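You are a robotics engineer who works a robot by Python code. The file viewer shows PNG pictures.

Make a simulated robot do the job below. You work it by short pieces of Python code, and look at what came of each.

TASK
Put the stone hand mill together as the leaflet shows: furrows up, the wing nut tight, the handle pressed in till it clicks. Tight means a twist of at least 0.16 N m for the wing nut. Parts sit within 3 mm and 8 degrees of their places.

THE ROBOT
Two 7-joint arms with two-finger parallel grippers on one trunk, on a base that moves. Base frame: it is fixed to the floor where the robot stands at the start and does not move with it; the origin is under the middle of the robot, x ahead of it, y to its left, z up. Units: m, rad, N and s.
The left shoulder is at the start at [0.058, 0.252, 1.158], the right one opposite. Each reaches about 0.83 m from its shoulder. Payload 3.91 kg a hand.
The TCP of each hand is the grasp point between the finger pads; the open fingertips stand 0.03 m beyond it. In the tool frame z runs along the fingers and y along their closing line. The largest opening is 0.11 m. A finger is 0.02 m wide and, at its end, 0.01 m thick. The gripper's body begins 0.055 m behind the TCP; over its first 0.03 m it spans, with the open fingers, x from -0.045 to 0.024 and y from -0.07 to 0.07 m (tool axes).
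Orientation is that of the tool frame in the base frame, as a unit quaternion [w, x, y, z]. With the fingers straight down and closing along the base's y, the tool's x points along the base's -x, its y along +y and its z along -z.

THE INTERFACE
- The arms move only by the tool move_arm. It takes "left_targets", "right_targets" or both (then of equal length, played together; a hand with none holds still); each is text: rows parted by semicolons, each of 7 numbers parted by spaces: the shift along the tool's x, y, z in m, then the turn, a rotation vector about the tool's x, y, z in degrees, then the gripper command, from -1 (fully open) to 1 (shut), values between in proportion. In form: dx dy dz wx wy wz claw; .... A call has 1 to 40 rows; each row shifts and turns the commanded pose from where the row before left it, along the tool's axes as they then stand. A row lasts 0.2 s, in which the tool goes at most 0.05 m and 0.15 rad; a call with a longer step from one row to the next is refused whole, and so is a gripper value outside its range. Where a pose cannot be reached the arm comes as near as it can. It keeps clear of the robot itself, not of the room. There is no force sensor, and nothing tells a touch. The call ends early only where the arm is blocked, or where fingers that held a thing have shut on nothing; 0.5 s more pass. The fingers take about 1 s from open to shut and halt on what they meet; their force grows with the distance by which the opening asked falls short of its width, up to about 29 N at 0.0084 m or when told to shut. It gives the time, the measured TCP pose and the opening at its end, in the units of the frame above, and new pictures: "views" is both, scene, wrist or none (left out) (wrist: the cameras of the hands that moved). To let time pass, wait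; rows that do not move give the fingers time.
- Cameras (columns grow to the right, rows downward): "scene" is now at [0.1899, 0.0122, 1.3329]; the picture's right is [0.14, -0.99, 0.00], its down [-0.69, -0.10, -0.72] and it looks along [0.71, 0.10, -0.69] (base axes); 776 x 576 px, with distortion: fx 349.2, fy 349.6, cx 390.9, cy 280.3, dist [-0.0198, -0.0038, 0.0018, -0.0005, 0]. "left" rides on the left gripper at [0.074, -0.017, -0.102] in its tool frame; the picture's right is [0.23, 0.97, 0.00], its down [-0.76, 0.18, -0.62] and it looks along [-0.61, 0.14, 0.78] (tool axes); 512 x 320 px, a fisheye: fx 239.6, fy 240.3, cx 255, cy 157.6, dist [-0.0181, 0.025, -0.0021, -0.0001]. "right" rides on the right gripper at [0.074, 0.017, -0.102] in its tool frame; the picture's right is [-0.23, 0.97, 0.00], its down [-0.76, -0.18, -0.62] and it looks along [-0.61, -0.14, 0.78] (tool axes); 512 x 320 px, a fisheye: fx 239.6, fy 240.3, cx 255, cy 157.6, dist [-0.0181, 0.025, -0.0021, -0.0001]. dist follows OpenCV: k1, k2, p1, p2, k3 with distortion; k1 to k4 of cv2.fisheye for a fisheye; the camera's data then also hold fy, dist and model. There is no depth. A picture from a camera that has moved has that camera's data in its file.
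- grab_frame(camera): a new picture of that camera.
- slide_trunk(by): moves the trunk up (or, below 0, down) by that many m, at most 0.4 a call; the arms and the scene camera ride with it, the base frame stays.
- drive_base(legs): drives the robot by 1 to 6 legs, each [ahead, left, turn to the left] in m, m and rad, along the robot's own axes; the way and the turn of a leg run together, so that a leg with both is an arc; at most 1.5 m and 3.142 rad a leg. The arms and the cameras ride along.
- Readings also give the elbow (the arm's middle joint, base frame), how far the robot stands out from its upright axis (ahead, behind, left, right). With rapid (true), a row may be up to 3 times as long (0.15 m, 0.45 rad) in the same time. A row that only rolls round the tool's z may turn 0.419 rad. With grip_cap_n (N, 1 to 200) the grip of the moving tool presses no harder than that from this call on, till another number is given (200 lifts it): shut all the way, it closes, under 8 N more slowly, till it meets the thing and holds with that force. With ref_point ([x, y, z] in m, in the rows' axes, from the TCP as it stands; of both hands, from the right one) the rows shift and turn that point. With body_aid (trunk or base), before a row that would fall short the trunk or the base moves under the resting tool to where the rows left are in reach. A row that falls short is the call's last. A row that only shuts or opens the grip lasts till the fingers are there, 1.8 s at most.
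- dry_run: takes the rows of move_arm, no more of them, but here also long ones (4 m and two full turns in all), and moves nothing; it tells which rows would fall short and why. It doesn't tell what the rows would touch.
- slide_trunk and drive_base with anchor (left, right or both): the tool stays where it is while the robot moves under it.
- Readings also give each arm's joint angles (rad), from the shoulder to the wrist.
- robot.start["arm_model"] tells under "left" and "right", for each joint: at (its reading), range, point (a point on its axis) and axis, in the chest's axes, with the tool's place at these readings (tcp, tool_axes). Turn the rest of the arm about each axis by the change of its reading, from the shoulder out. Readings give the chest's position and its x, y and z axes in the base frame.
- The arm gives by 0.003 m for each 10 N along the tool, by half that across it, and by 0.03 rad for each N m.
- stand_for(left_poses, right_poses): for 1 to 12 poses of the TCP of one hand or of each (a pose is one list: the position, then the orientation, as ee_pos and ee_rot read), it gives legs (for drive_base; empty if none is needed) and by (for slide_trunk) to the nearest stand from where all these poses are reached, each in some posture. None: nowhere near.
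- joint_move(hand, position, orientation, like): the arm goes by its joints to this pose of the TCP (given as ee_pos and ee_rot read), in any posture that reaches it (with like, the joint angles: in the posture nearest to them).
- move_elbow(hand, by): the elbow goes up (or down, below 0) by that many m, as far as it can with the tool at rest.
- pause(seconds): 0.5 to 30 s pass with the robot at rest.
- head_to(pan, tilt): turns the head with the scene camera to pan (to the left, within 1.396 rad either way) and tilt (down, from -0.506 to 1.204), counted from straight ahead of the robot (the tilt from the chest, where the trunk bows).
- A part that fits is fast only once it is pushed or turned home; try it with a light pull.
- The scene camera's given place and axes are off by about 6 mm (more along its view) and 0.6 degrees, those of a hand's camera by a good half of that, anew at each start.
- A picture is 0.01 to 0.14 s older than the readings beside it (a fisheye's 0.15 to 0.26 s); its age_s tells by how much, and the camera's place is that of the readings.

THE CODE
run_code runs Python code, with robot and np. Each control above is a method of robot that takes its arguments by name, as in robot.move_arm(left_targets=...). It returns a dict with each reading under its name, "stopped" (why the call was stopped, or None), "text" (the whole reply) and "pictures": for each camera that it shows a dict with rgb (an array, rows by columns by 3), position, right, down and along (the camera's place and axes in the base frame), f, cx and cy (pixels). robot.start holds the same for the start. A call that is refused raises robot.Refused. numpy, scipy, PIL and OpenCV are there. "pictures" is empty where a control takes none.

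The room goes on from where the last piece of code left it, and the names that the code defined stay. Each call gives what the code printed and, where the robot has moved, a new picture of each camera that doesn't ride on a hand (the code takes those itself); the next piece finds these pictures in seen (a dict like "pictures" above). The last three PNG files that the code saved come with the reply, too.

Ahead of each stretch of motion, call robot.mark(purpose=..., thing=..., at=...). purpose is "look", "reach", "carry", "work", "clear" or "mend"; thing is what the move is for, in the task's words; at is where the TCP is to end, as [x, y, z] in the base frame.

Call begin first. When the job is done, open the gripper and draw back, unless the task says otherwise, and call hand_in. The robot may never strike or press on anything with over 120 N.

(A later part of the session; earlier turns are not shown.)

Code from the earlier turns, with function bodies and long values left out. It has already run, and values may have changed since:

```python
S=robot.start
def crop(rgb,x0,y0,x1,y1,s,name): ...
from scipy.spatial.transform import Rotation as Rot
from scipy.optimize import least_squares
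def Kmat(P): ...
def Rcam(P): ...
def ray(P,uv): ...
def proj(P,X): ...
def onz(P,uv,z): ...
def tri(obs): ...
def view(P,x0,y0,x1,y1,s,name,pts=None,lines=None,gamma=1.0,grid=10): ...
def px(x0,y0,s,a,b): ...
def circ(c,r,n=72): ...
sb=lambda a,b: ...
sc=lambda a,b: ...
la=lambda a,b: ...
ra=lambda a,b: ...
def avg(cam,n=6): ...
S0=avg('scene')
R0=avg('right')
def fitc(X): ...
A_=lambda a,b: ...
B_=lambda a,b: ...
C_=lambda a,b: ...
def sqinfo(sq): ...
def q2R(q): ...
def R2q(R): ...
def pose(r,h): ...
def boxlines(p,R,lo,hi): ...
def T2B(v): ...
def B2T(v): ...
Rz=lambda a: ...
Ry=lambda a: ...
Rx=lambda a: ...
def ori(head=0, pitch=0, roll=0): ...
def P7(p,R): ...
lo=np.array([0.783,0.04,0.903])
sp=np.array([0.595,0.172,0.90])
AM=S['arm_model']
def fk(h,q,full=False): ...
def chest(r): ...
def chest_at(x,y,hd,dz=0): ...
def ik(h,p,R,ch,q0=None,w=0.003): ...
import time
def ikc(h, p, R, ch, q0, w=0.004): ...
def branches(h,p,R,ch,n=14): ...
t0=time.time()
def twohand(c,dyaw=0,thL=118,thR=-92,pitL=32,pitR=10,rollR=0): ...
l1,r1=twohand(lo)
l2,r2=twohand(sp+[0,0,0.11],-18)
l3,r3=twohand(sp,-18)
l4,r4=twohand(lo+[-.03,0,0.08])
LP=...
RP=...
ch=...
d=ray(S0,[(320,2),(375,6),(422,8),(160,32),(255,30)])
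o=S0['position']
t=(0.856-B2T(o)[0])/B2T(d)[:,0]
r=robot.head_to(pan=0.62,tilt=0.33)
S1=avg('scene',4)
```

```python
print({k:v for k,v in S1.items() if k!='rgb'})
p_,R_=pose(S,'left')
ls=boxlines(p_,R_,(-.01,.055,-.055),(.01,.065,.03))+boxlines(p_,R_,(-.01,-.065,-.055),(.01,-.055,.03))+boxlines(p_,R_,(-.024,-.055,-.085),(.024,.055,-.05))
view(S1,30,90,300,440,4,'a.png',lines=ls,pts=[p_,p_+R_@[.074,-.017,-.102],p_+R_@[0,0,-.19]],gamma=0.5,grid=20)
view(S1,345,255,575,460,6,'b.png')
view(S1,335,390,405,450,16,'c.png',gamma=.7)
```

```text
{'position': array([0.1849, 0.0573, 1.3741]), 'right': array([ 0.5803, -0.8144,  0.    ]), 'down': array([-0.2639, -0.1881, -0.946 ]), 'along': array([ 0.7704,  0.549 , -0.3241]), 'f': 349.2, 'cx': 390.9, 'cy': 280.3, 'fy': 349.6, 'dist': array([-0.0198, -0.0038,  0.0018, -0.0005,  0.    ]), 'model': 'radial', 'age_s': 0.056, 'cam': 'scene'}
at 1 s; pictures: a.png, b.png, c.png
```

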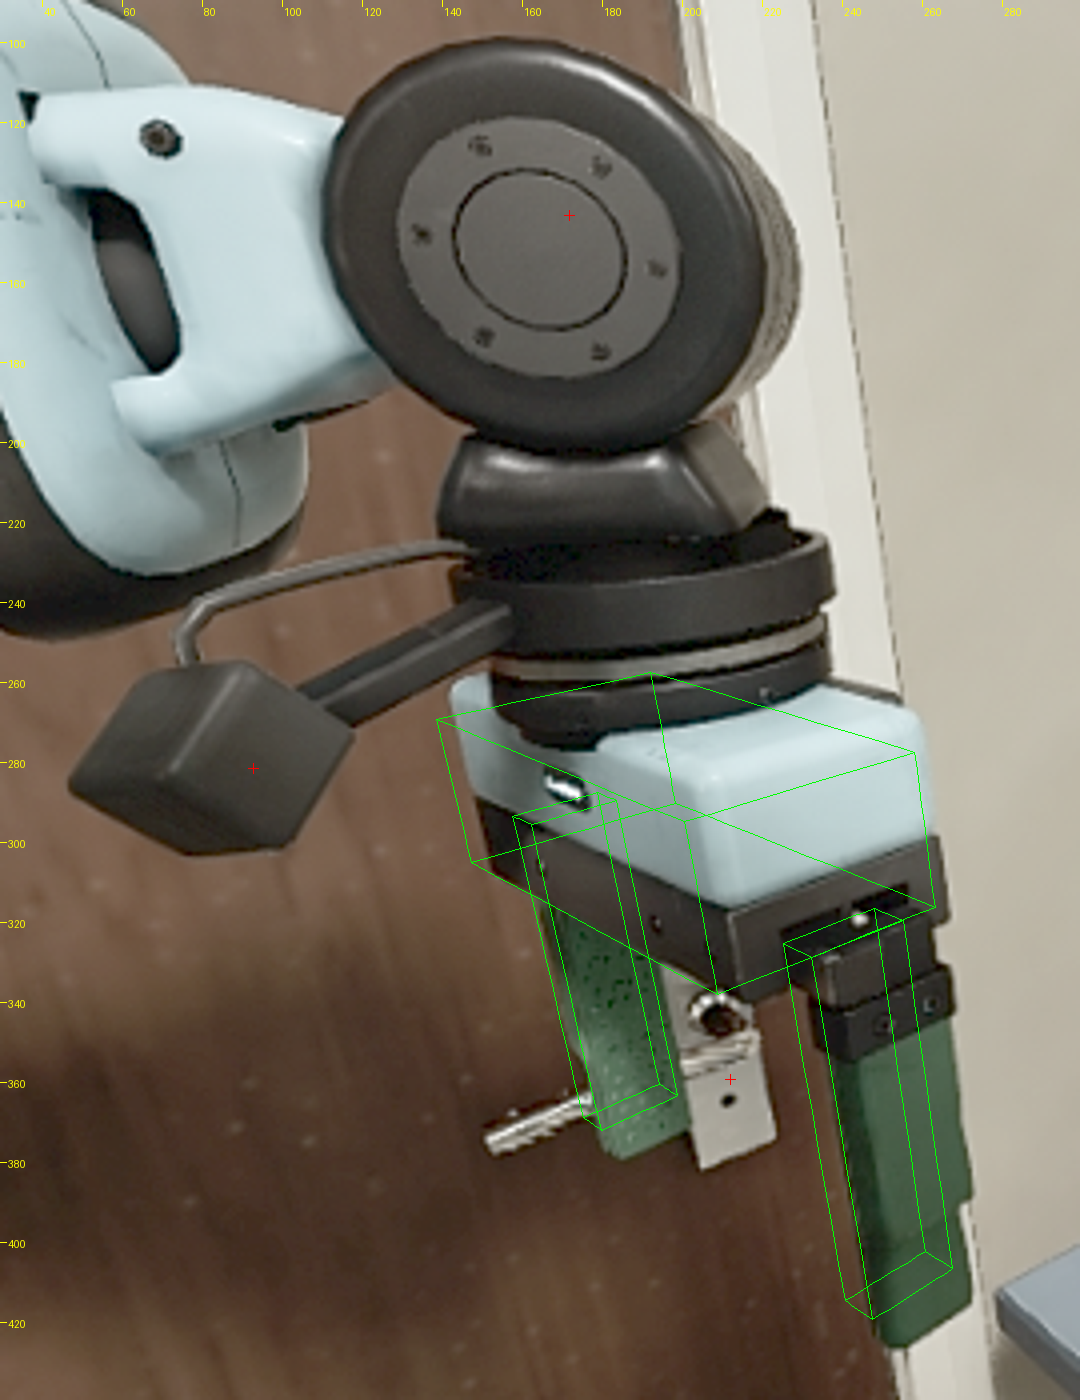

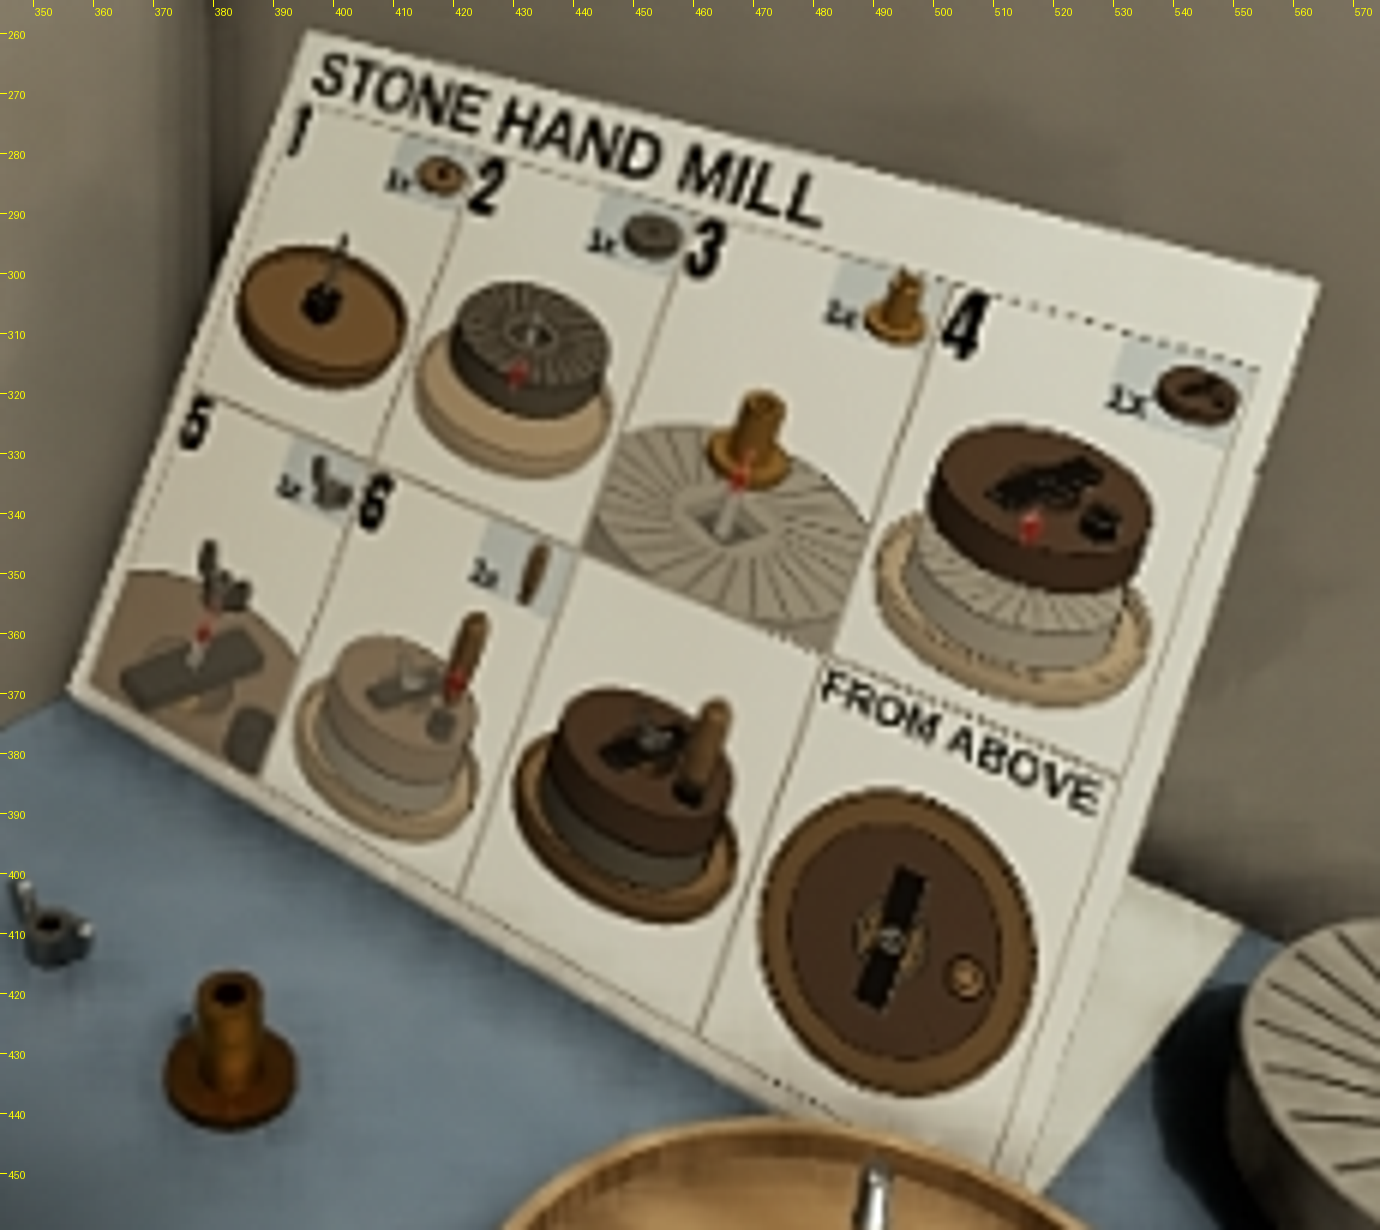

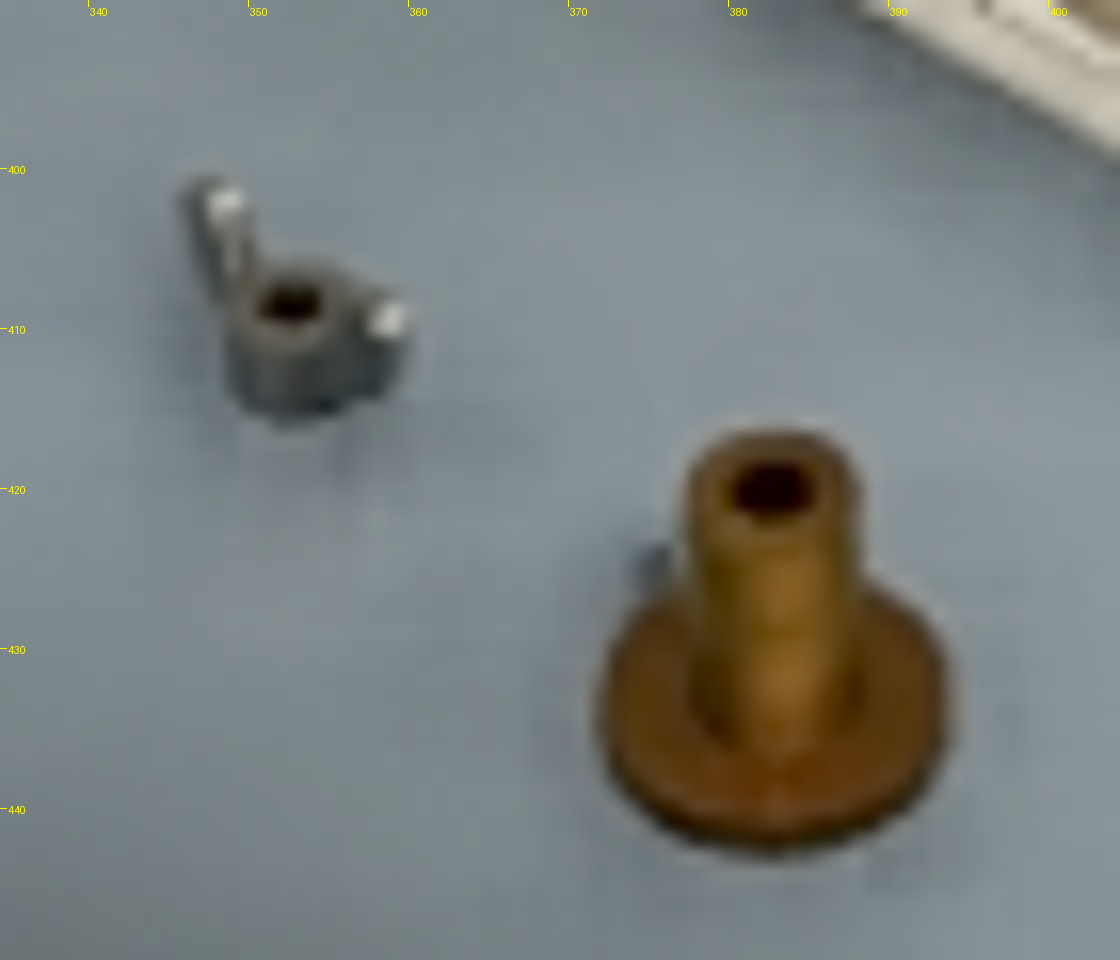

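```python
st=(0.14,0.02,5)
def pre(p,R): return Rz(-st[2])@(np.array(p)-[st[0],st[1],0]),Rz(-st[2])@R
l1,r1=twohand(lo,rollR=180)
print(l1[0],r1[0])
ch0=chest(S)
tl=pre(l1[0]+[-0.11,0.02,0.165],l1[1]); tr=pre(r1[0]+[-0.09,-0.05,0.16],r1[1])
QQ={}
for h,t,q in(('left',tl,[2,0.56,-1.6,1.94,1,-1.4,-1.8]),('right',tr,[2,0.4,-1.6,1.5,-1.44,1.31,-0.5])):
    q,ep,er,el=ikc(h,*t,ch0,np.array(q));QQ[h]=q;print(h,t[0],q.round(2),ep,er,el)
    q0=np.array(S[h+'_joint angles'])
    for s in np.linspace(0,1,9):
        P,R,pts=fk(h,q0+(q-q0)*s,True);print('  ',(ch0[0]+ch0[1]@P).round(2),(ch0[1]@R)[:,2].round(2),(ch0[0]+ch0[1]@pts[3]).round(2))
```

```text
[0.7368 0.127  0.9259] [ 0.7693 -0.0399  0.9308]
left [0.496  0.0841 1.0909] [ 2.27  0.56 -1.57  2.06  1.29 -1.48 -1.76] 1.8665384721602854e-05 0.006877996552792666 [0.3463 0.4018 1.2372]
   [0.32 0.36 1.2 ] [-0. -0. -1.] [0.06 0.52 1.35]
   [0.33 0.4  1.17] [ 0.09 -0.12 -0.99] [0.04 0.56 1.29]
   [0.35 0.41 1.13] [ 0.16 -0.23 -0.96] [0.05 0.58 1.22]
   [0.38 0.39 1.1 ] [ 0.19 -0.32 -0.93] [0.09 0.58 1.17]
   [0.42 0.35 1.08] [ 0.21 -0.36 -0.91] [0.15 0.57 1.13]
   [0.46 0.28 1.07] [ 0.23 -0.36 -0.91] [0.21 0.55 1.12]
   [0.48 0.21 1.07] [ 0.27 -0.3  -0.91] [0.27 0.51 1.14]
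   [0.49 0.14 1.08] [ 0.37 -0.2  -0.91] [0.32 0.46 1.18]
   [0.5  0.08 1.09] [ 0.53 -0.07 -0.85] [0.35 0.4  1.24]
right [ 0.5277 -0.1565  1.0908] [ 2.27  0.65 -1.59  1.64 -1.29  1.53 -0.3 ] 1.3470372835668298e-05 0.008939053578664693 [ 0.3322 -0.4294  1.2323]
   [ 0.32 -0.33  1.19] [ 0. -0. -1.] [ 0.11 -0.54  1.31]
   [ 0.33 -0.38  1.18] [ 0.06  0.17 -0.98] [ 0.08 -0.57  1.26]
   [ 0.35 -0.4   1.15] [ 0.11  0.34 -0.93] [ 0.07 -0.58  1.2 ]
   [ 0.38 -0.4   1.12] [ 0.12  0.48 -0.87] [ 0.1  -0.58  1.15]
   [ 0.42 -0.36  1.09] [ 0.08  0.57 -0.82] [ 0.14 -0.57  1.12]
   [ 0.46 -0.31  1.08] [ 0.02  0.59 -0.8 ] [ 0.2  -0.55  1.11]
   [ 0.48 -0.24  1.08] [-0.04  0.54 -0.84] [ 0.26 -0.52  1.13]
   [ 0.51 -0.19  1.08] [-0.04  0.39 -0.92] [ 0.31 -0.48  1.17]
   [ 0.53 -0.16  1.09] [ 0.04  0.17 -0.98] [ 0.33 -0.43  1.23]
at 1 s; pictures: none, as the robot has not moved
```

```python
robot.mark(purpose='reach',thing='lower stone',at=[0.769,-0.04,0.93])
r=robot.head_to(pan=0.14,tilt=0.85)
r=robot.drive_base(legs=[[0.143,0.015,0.09]]);print(r['text'])
r2_=r
S2=avg('scene');L2=avg('left');R2=avg('right')
view(S2,0,0,776,576,2,'a.png',grid=50);view(L2,0,0,512,320,3,'b.png',grid=20);view(R2,0,0,512,320,3,'c.png',grid=20)
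```

```text
time: 4.6
left_ee_pos: [0.4264, 0.4068, 1.1982]
left_ee_rot: [0.001, -0.042, 0.999, 0.001]
left_gripper_width: 0.11
left_joint angles: [0.562, 2.152, 0.34, 2.124, 2.311, -1.625, 0.641]
left_elbow: [0.1537, 0.5492, 1.3537]
right_ee_pos: [0.4856, -0.2801, 1.1856]
right_ee_rot: [0.0, -0.042, 0.999, 0.0]
right_gripper_width: 0.1102
right_joint angles: [0.243, 2.012, 0.756, 2.18, -0.901, 1.719, -2.269]
right_elbow: [0.2946, -0.5123, 1.3105]
trunk travel left (down, up): [-0.42, 0.095]
robot x, y, heading: [0.1396, 0.0241, 0.087]
stands out: [0.373, 0.283, 0.606, 0.622]
chest position: [0.1773, 0.024, 1.1659]
chest axes: [[0.9054, 0.0769, -0.4176], [-0.0845, 0.9964, 0.0001], [0.4161, 0.0352, 0.9087]]
head pan, tilt: [0.138, 0.85]
at 5 s; pictures: scene, a.png, b.png, c.png
```

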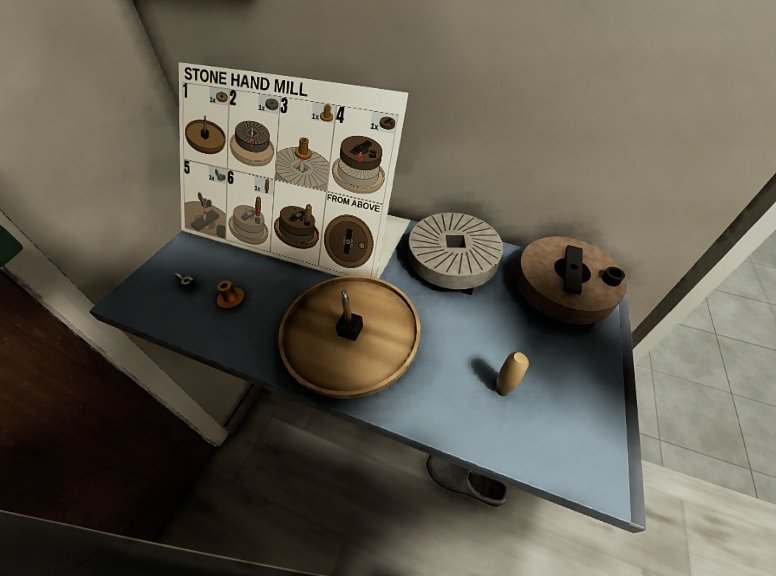

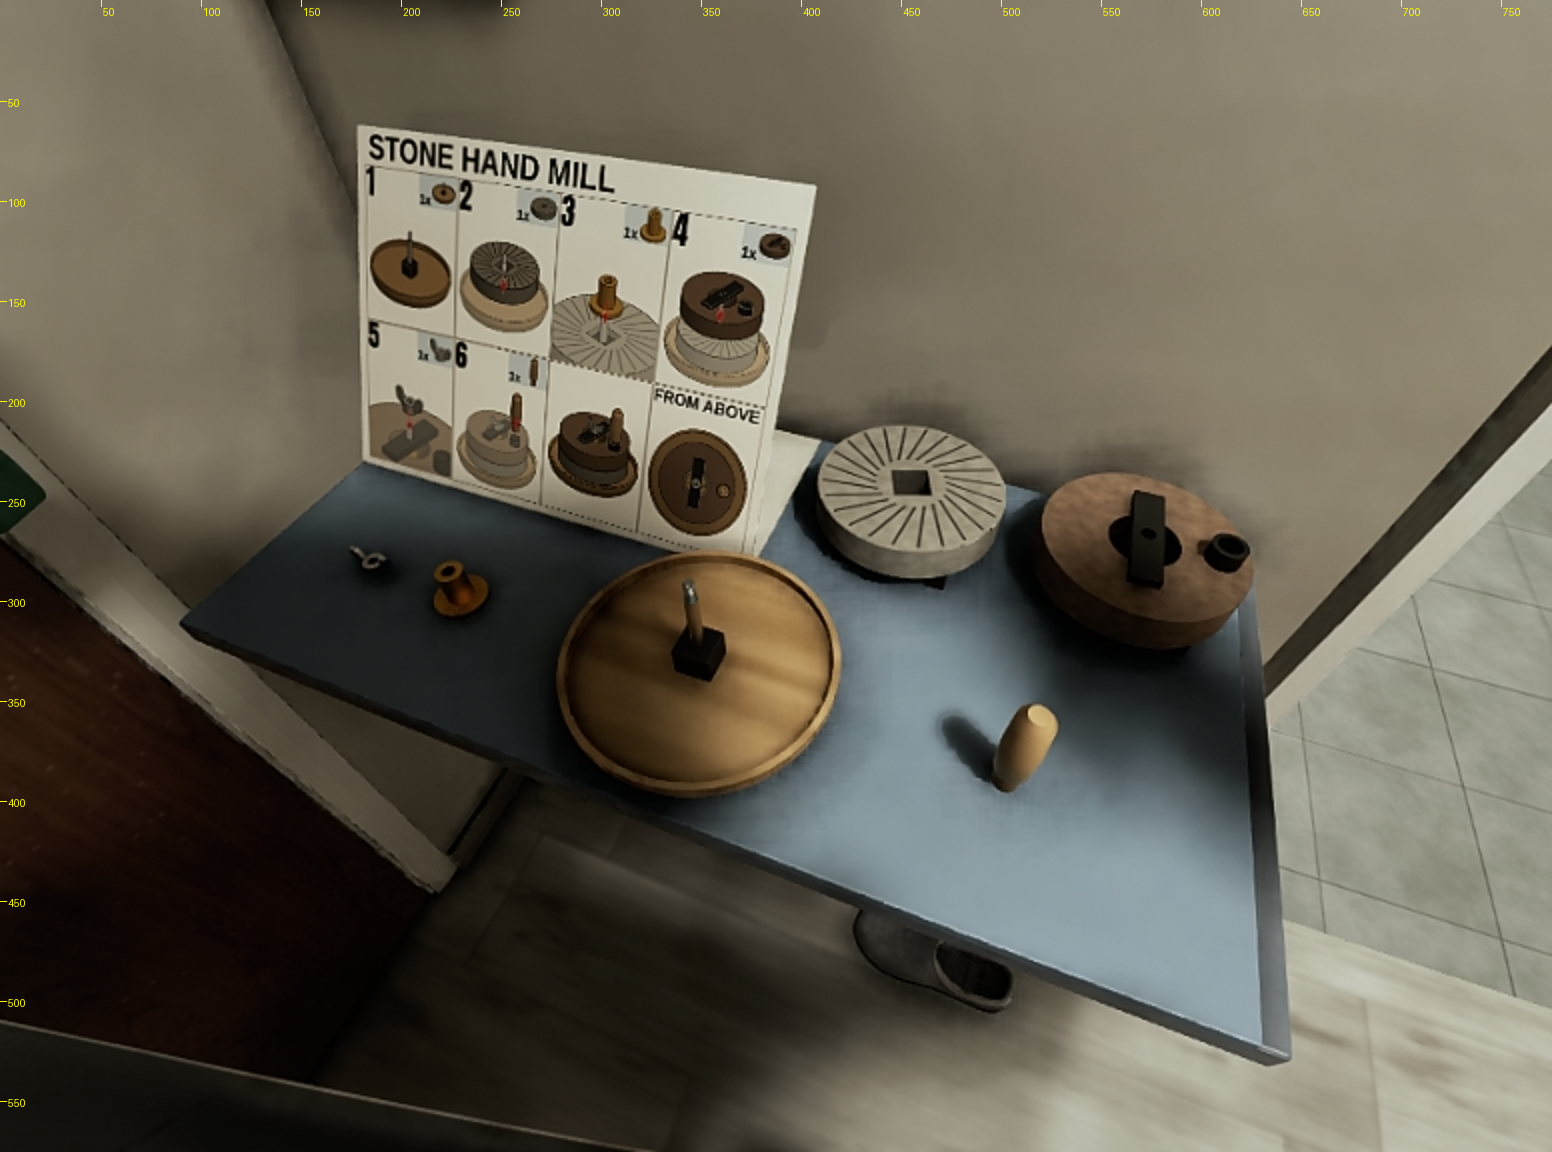

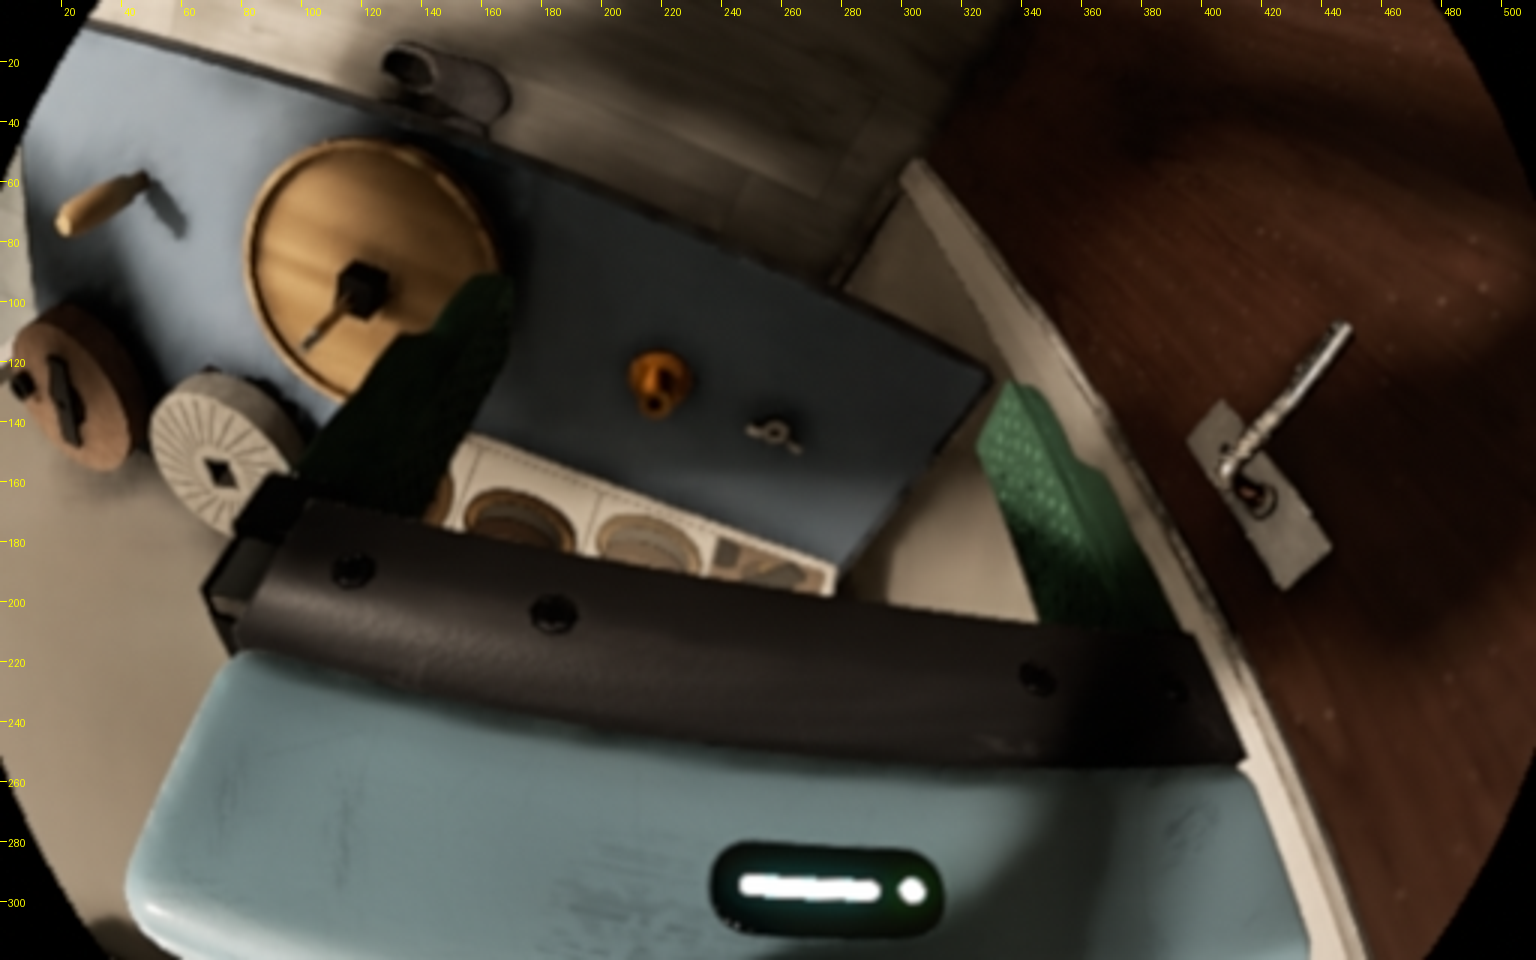

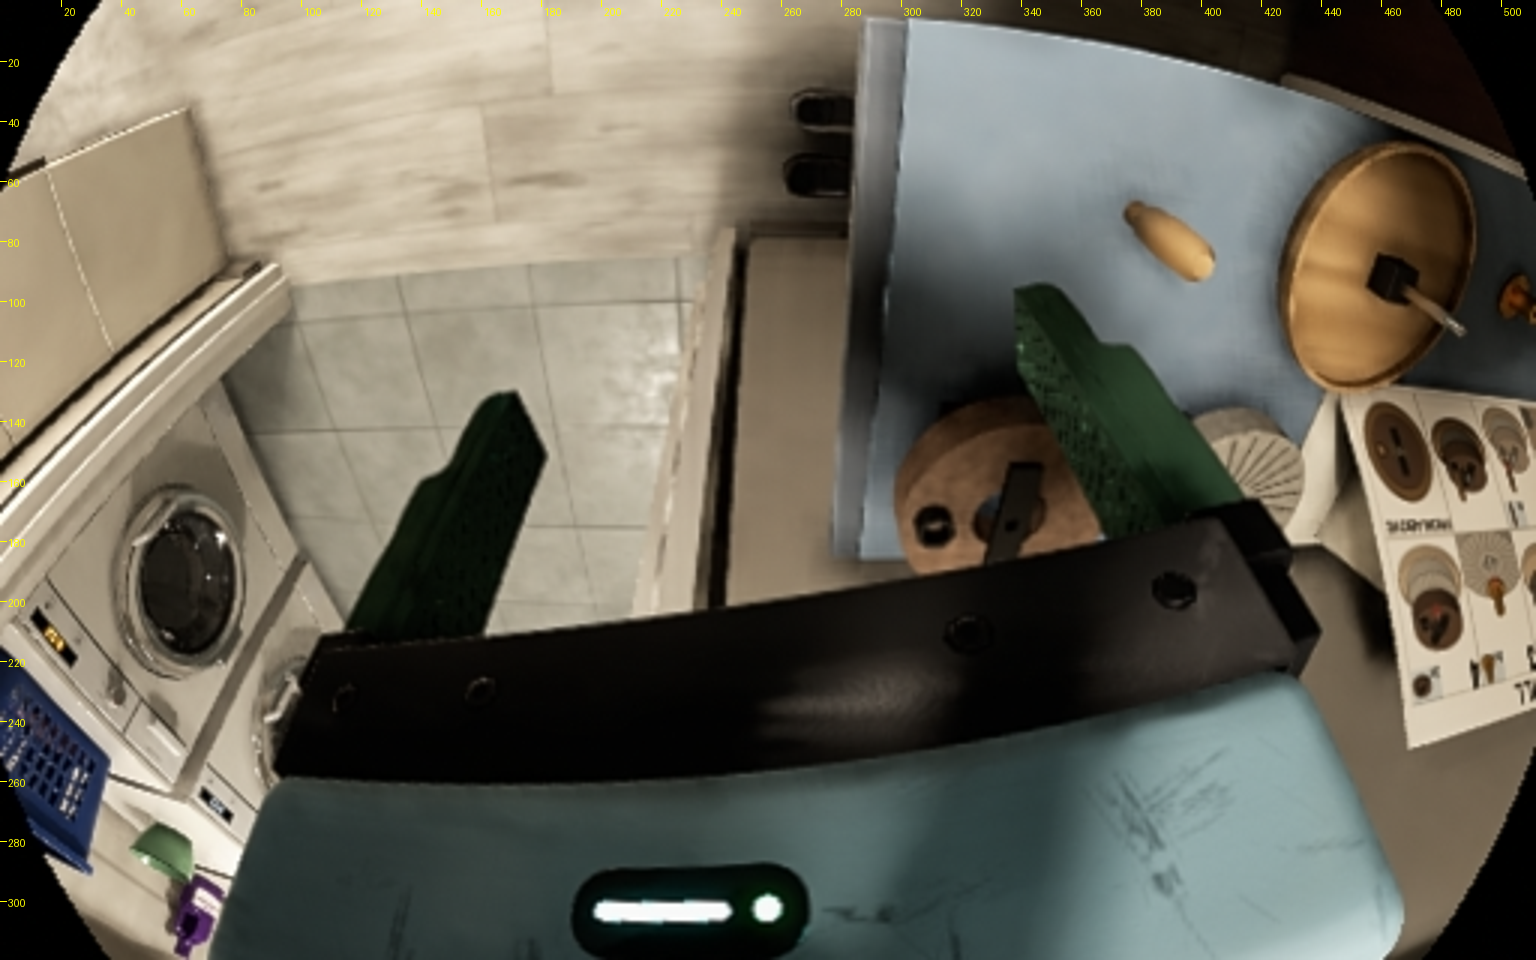

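```python
cur=r
ch=chest(cur)
tl=(l1[0]+[-0.09,0.01,0.14],l1[1]); tr=(r1[0]+[-0.07,-0.03,0.13],r1[1])
for h,t,q in(('right',tr,QQ['right']),('left',tl,QQ['left'])):
    q,ep,er,el=ikc(h,*t,ch,np.array(q));QQ[h]=q;print(h,t[0],q.round(2),ep,er,el)
    robot.mark(purpose='reach',thing='lower stone',at=[float(v) for v in (r1 if h=='right' else l1)[0]])
    cur=robot.joint_move(hand=h,position=[float(v) for v in t[0]],orientation=[float(v) for v in R2q(t[1])],like=[float(v) for v in q])
    if cur['stopped']: break
print(cur['text'])
r3_=cur
S3=avg('scene');L3=avg('left');R3=avg('right')
view(S3,0,0,776,576,2,'a.png',grid=50);view(L3,0,0,512,320,3,'b.png',grid=20);view(R3,0,0,512,320,3,'c.png',grid=20)
```

```text
right [ 0.6993 -0.0699  1.0608] [ 2.21  0.57 -1.61  1.54 -1.34  1.49 -0.34] 1.0811393368236027e-05 0.007995221070961204 [ 0.5188 -0.3548  1.218 ]
left [0.6468 0.137  1.0659] [ 2.21  0.51 -1.59  1.98  1.23 -1.45 -1.77] 1.319200442930586e-05 0.0063823372411522285 [0.4598 0.438  1.2208]
Traceback (most recent call last):
  File "code16", line 8, in <module>
    cur=robot.joint_move(hand=h,position=[float(v) for v in t[0]],orientation=[float(v) for v in R2q(t[1])],like=[float(v) for v in q])
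Refused: it found no way there; nothing moved
at 10 s; pictures: scene
```

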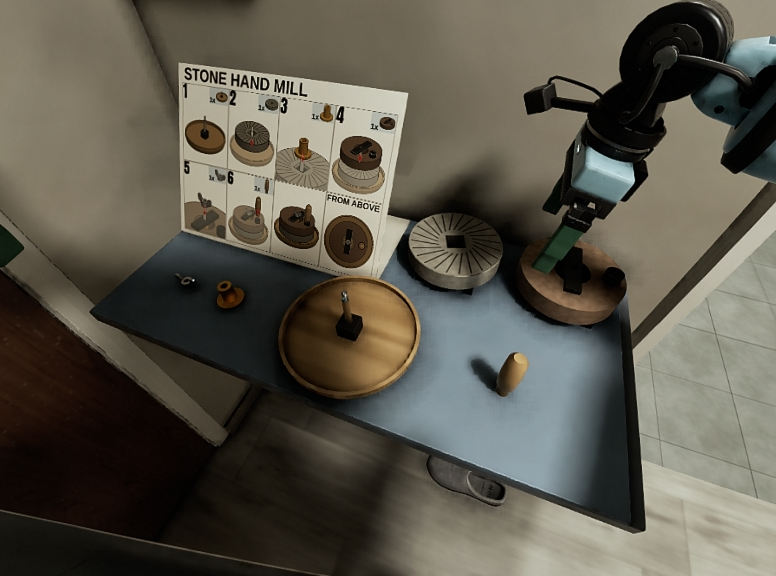

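```python
print(cur['text'])
r3_=cur
S3=avg('scene');R3=avg('right')
h='left';q=QQ[h];q0=np.array(cur[h+'_joint angles']);ch=chest(cur)
for s in np.linspace(0,1,9):
    P,R,pts=fk(h,q0+(q-q0)*s,True);print('  ',(ch[0]+ch[1]@P).round(3),(ch[1]@R)[:,2].round(2),(ch[0]+ch[1]@pts[3]).round(2),'elbow in tool',(R.T@(pts[3]-P)).round(2))
def rows_to(p0,R0,p1,R1,g,n):
    out=[];rv=Rot.from_matrix(R0.T@R1).as_rotvec();R=R0.copy()
    for i in range(n):
        out.append(list(R.T@(p1-p0)/n)+list(np.degrees(rv/n))+[g]);R=R@Rot.from_rotvec(rv/n).as_matrix()
    return out
def fmt(rows): return '; '.join(' '.join('%.6f'%v for v in r) for r in rows)
print(robot.dry_run(left_targets=fmt(rows_to(*pose(cur,'left'),*tl,1,25)))['text'])
view(S3,390,0,776,340,4,'a.png',grid=20,gamma=.6);view(R3,0,0,512,320,3,'c.png',grid=20)
```

```text
time: 9.6
left_ee_pos: [0.427, 0.4071, 1.1977]
left_ee_rot: [0.001, -0.042, 0.999, 0.001]
left_gripper_width: 0.11
left_joint angles: [0.564, 2.155, 0.337, 2.126, 2.311, -1.62, 0.639]
left_elbow: [0.1574, 0.5475, 1.3513]
right_ee_pos: [0.7005, -0.0701, 1.0607]
right_ee_rot: [-0.058, 0.761, 0.643, 0.065]
right_gripper_width: 0.1102
right_joint angles: [2.18, 0.574, -1.566, 1.545, -1.36, 1.513, -0.335]
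right_elbow: [0.5212, -0.3575, 1.2118]
trunk travel left (down, up): [-0.42, 0.095]
robot x, y, heading: [0.1398, 0.0241, 0.087]
stands out: [0.622, 0.282, 0.605, 0.474]
chest position: [0.1775, 0.0241, 1.1655]
chest axes: [[0.9056, 0.0769, -0.4171], [-0.0846, 0.9964, 0.0001], [0.4157, 0.0352, 0.9088]]
head pan, tilt: [0.138, 0.85]
   [0.426 0.406 1.197] [ 0.  0. -1.] [0.15 0.55 1.35] elbow in tool [ 0.26  0.16 -0.15]
   [0.436 0.452 1.168] [ 0.11 -0.12 -0.99] [0.13 0.58 1.29] elbow in tool [ 0.3   0.08 -0.16]
   [0.459 0.468 1.128] [ 0.18 -0.22 -0.96] [0.14 0.6  1.22] elbow in tool [ 0.31 -0.02 -0.17]
   [0.496 0.451 1.088] [ 0.22 -0.3  -0.93] [0.18 0.61 1.16] elbow in tool [ 0.29 -0.11 -0.18]
   [0.541 0.406 1.061] [ 0.24 -0.35 -0.91] [0.24 0.6  1.12] elbow in tool [ 0.24 -0.19 -0.2 ]
   [0.583 0.34  1.049] [ 0.25 -0.34 -0.91] [0.31 0.58 1.11] elbow in tool [ 0.18 -0.25 -0.21]
   [0.615 0.265 1.049] [ 0.29 -0.27 -0.92] [0.37 0.54 1.13] elbow in tool [ 0.09 -0.29 -0.22]
   [0.634 0.194 1.056] [ 0.38 -0.16 -0.91] [0.43 0.5  1.17] elbow in tool [ 0.   -0.31 -0.23]
   [0.647 0.137 1.066] [ 0.53 -0.03 -0.85] [0.46 0.44 1.22] elbow in tool [-0.09 -0.29 -0.24]
left hand would fall short: row 18, 19, 20, 21, 22, 23, 24, 25 (row 18: joint 2, 7 at its end (1 is at the shoulder); short by 0.016 m and 0.122 rad; another posture of the arm reaches the last pose; with body_aid the robot looks for a place from which the rows are in reach)
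at 10 s; pictures: scene, a.png, c.png
```

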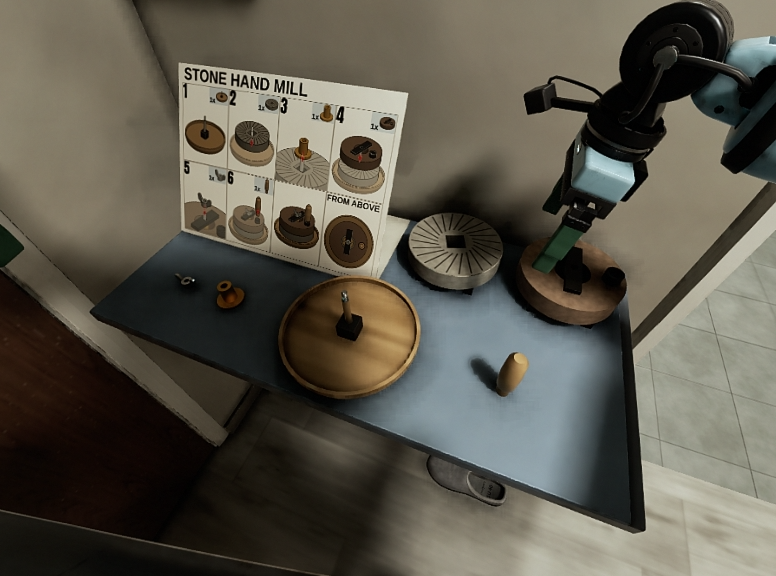

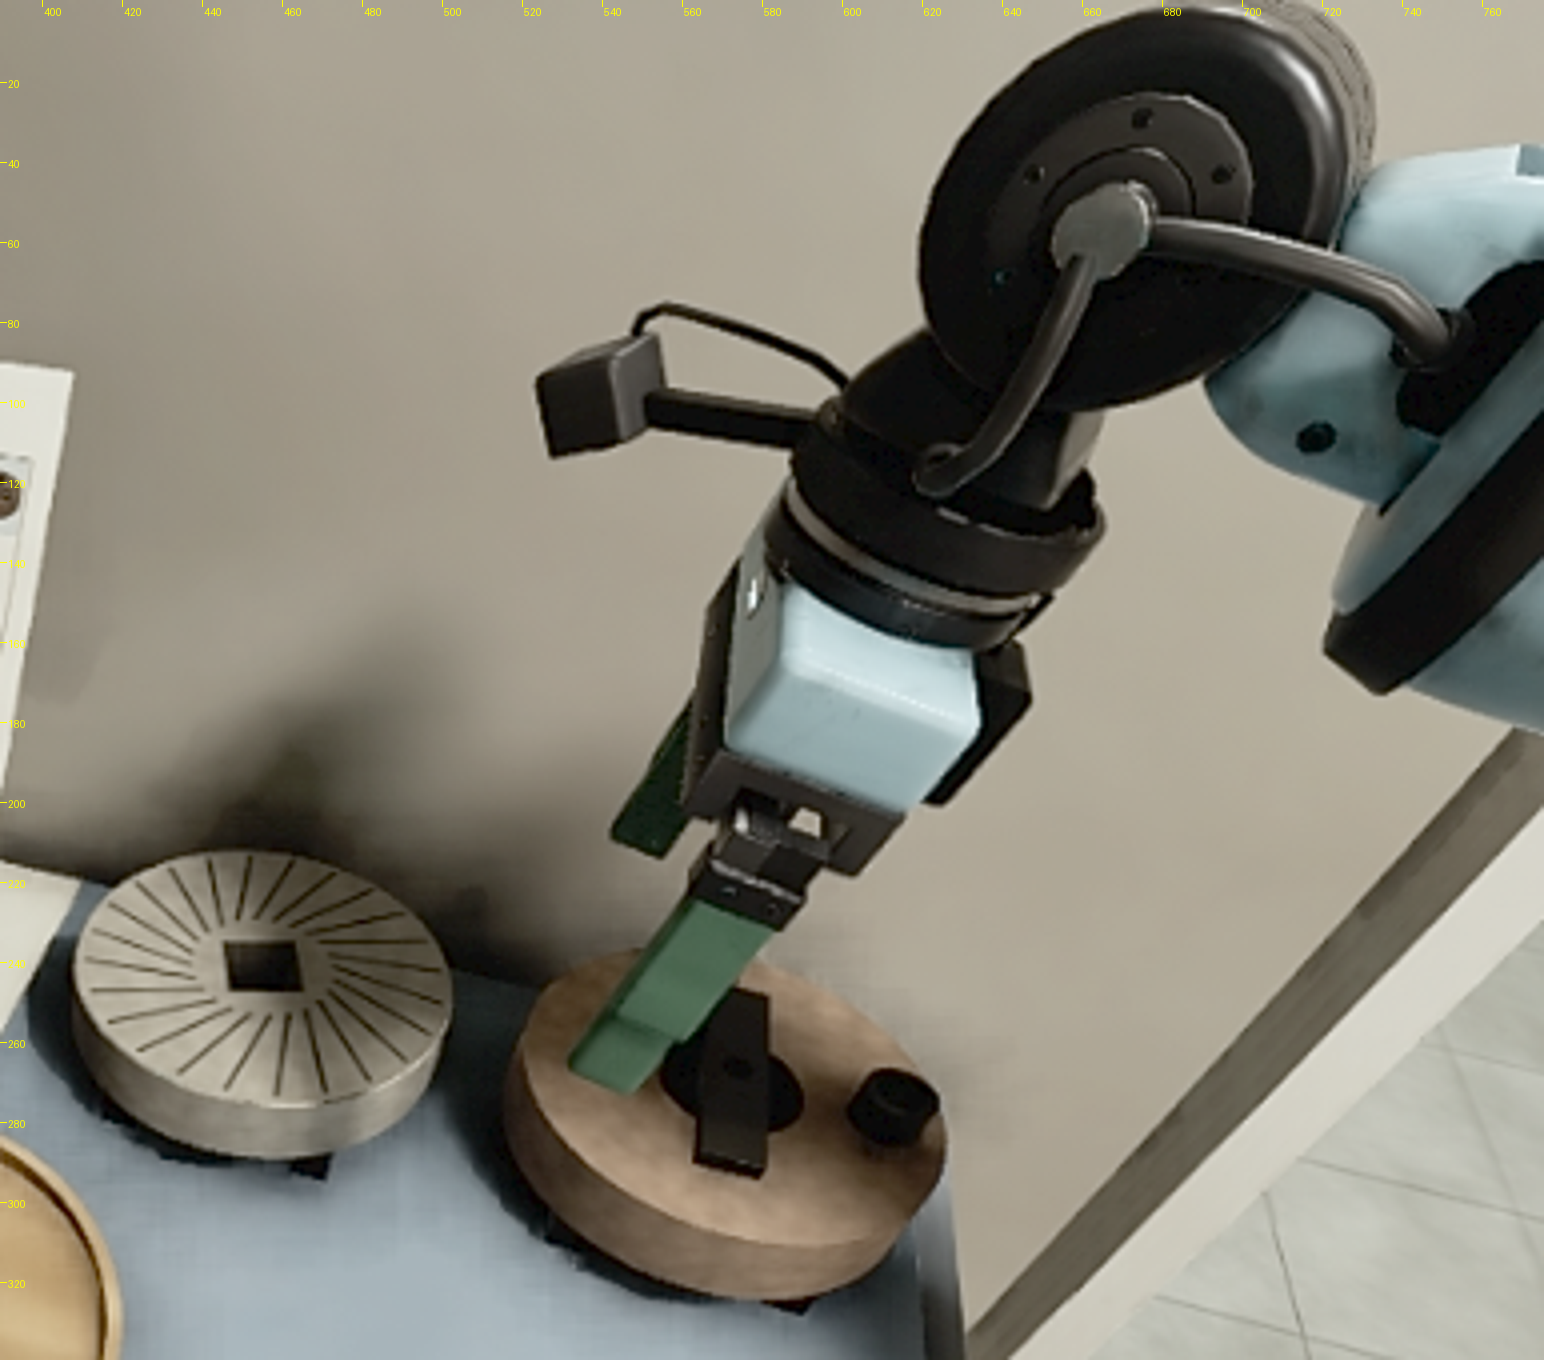

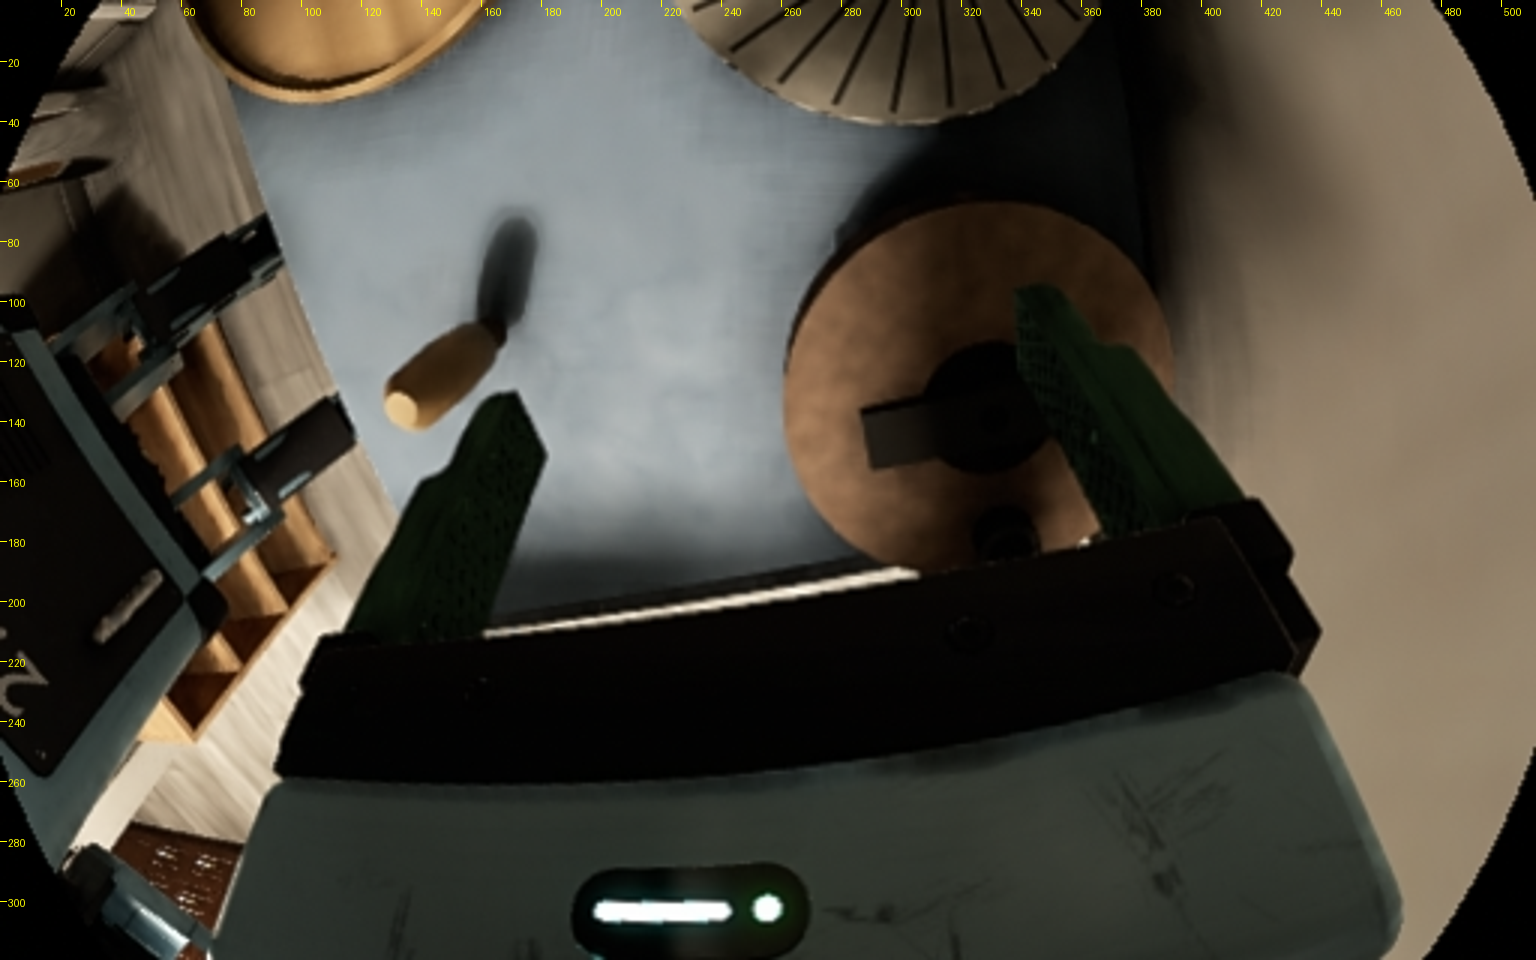

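```python
p0,R0_=pose(cur,'left')
for R1 in (ori(5,0,90),ori(-10,25,80)):
    print(ik('left',p0+[.05,-.03,-.04],R1,ch,cur['left_joint angles']))
    print(robot.dry_run(left_targets=fmt(rows_to(p0,R0_,p0+[.05,-.03,-.04],R1,1,16)))['text'])
```

```text
(array([ 0.173 ,  2.1365,  0.6276,  2.099 ,  2.1964, -1.5454, -0.796 ]), np.float64(4.0265183052461543e-05), np.float64(0.02081439908328084), array([0.2237, 0.5534, 1.3379]))
every row is in reach
(array([ 0.4841,  1.8849,  0.4707,  2.3439,  1.9095, -1.343 , -0.7622]), np.float64(3.686131004960326e-05), np.float64(0.021106338436347905), array([0.1682, 0.5896, 1.2742]))
every row is in reach
at 10 s; pictures: scene
```

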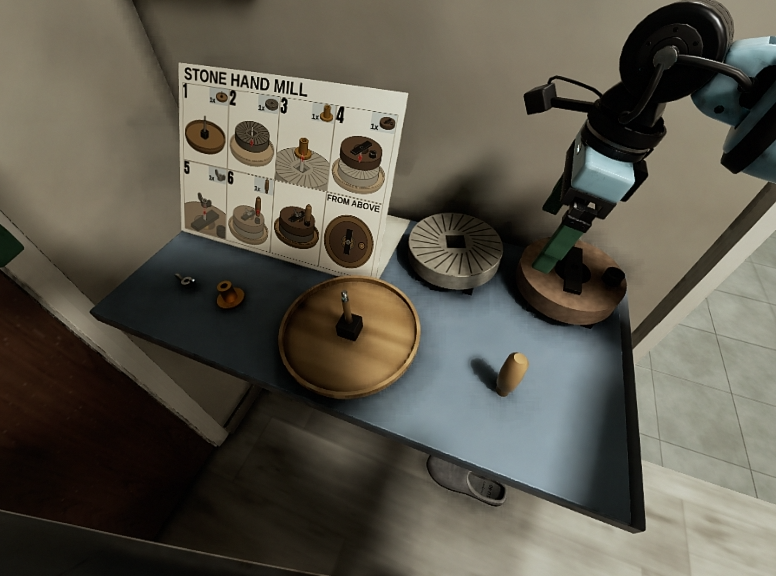

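```python
fl=lambda v:[float(x) for x in v]
robot.mark(purpose='reach',thing='lower stone',at=fl(l1[0]))
for p_,R_ in (([0.62,0.17,1.10],ori(-3,28,150)),([0.56,0.24,1.12],ori(-3,25,150)),([0.56,0.24,1.12],ori(-3,20,110))):
    q,ep,er,el=ikc('left',np.array(p_),R_,ch,QQ['left']);print(q.round(2),ep)
    try:
        cur=robot.joint_move(hand='left',position=p_,orientation=fl(R2q(R_)),like=fl(q));print(cur['text']);break
    except robot.Refused as e: print('refused',e)
r4_=cur
S4=avg('scene');L4=avg('left')
view(S4,0,0,776,576,2,'a.png',grid=50);view(L4,0,0,512,320,3,'b.png',grid=20)
```

```text
[ 2.28  0.61 -1.54  2.04  1.39 -1.51 -1.32] 1.904972224450739e-05
time: 16.9
left_ee_pos: [0.6198, 0.169, 1.1006]
left_ee_rot: [0.069, 0.943, 0.227, 0.233]
left_gripper_width: 0.11
left_joint angles: [2.239, 0.614, -1.485, 2.044, 1.374, -1.546, -1.319]
left_elbow: [0.4383, 0.4683, 1.2298]
right_ee_pos: [0.7005, -0.07, 1.0609]
right_ee_rot: [-0.058, 0.761, 0.643, 0.066]
right_gripper_width: 0.1102
right_joint angles: [2.183, 0.574, -1.562, 1.545, -1.36, 1.515, -0.335]
right_elbow: [0.5218, -0.3577, 1.2112]
trunk travel left (down, up): [-0.42, 0.095]
robot x, y, heading: [0.1398, 0.0241, 0.087]
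stands out: [0.622, 0.283, 0.483, 0.475]
chest position: [0.1787, 0.0228, 1.165]
chest axes: [[0.9045, 0.0769, -0.4196], [-0.0846, 0.9964, 0.0002], [0.4181, 0.0353, 0.9077]]
head pan, tilt: [0.138, 0.85]
at 17 s; pictures: scene, a.png, b.png
```

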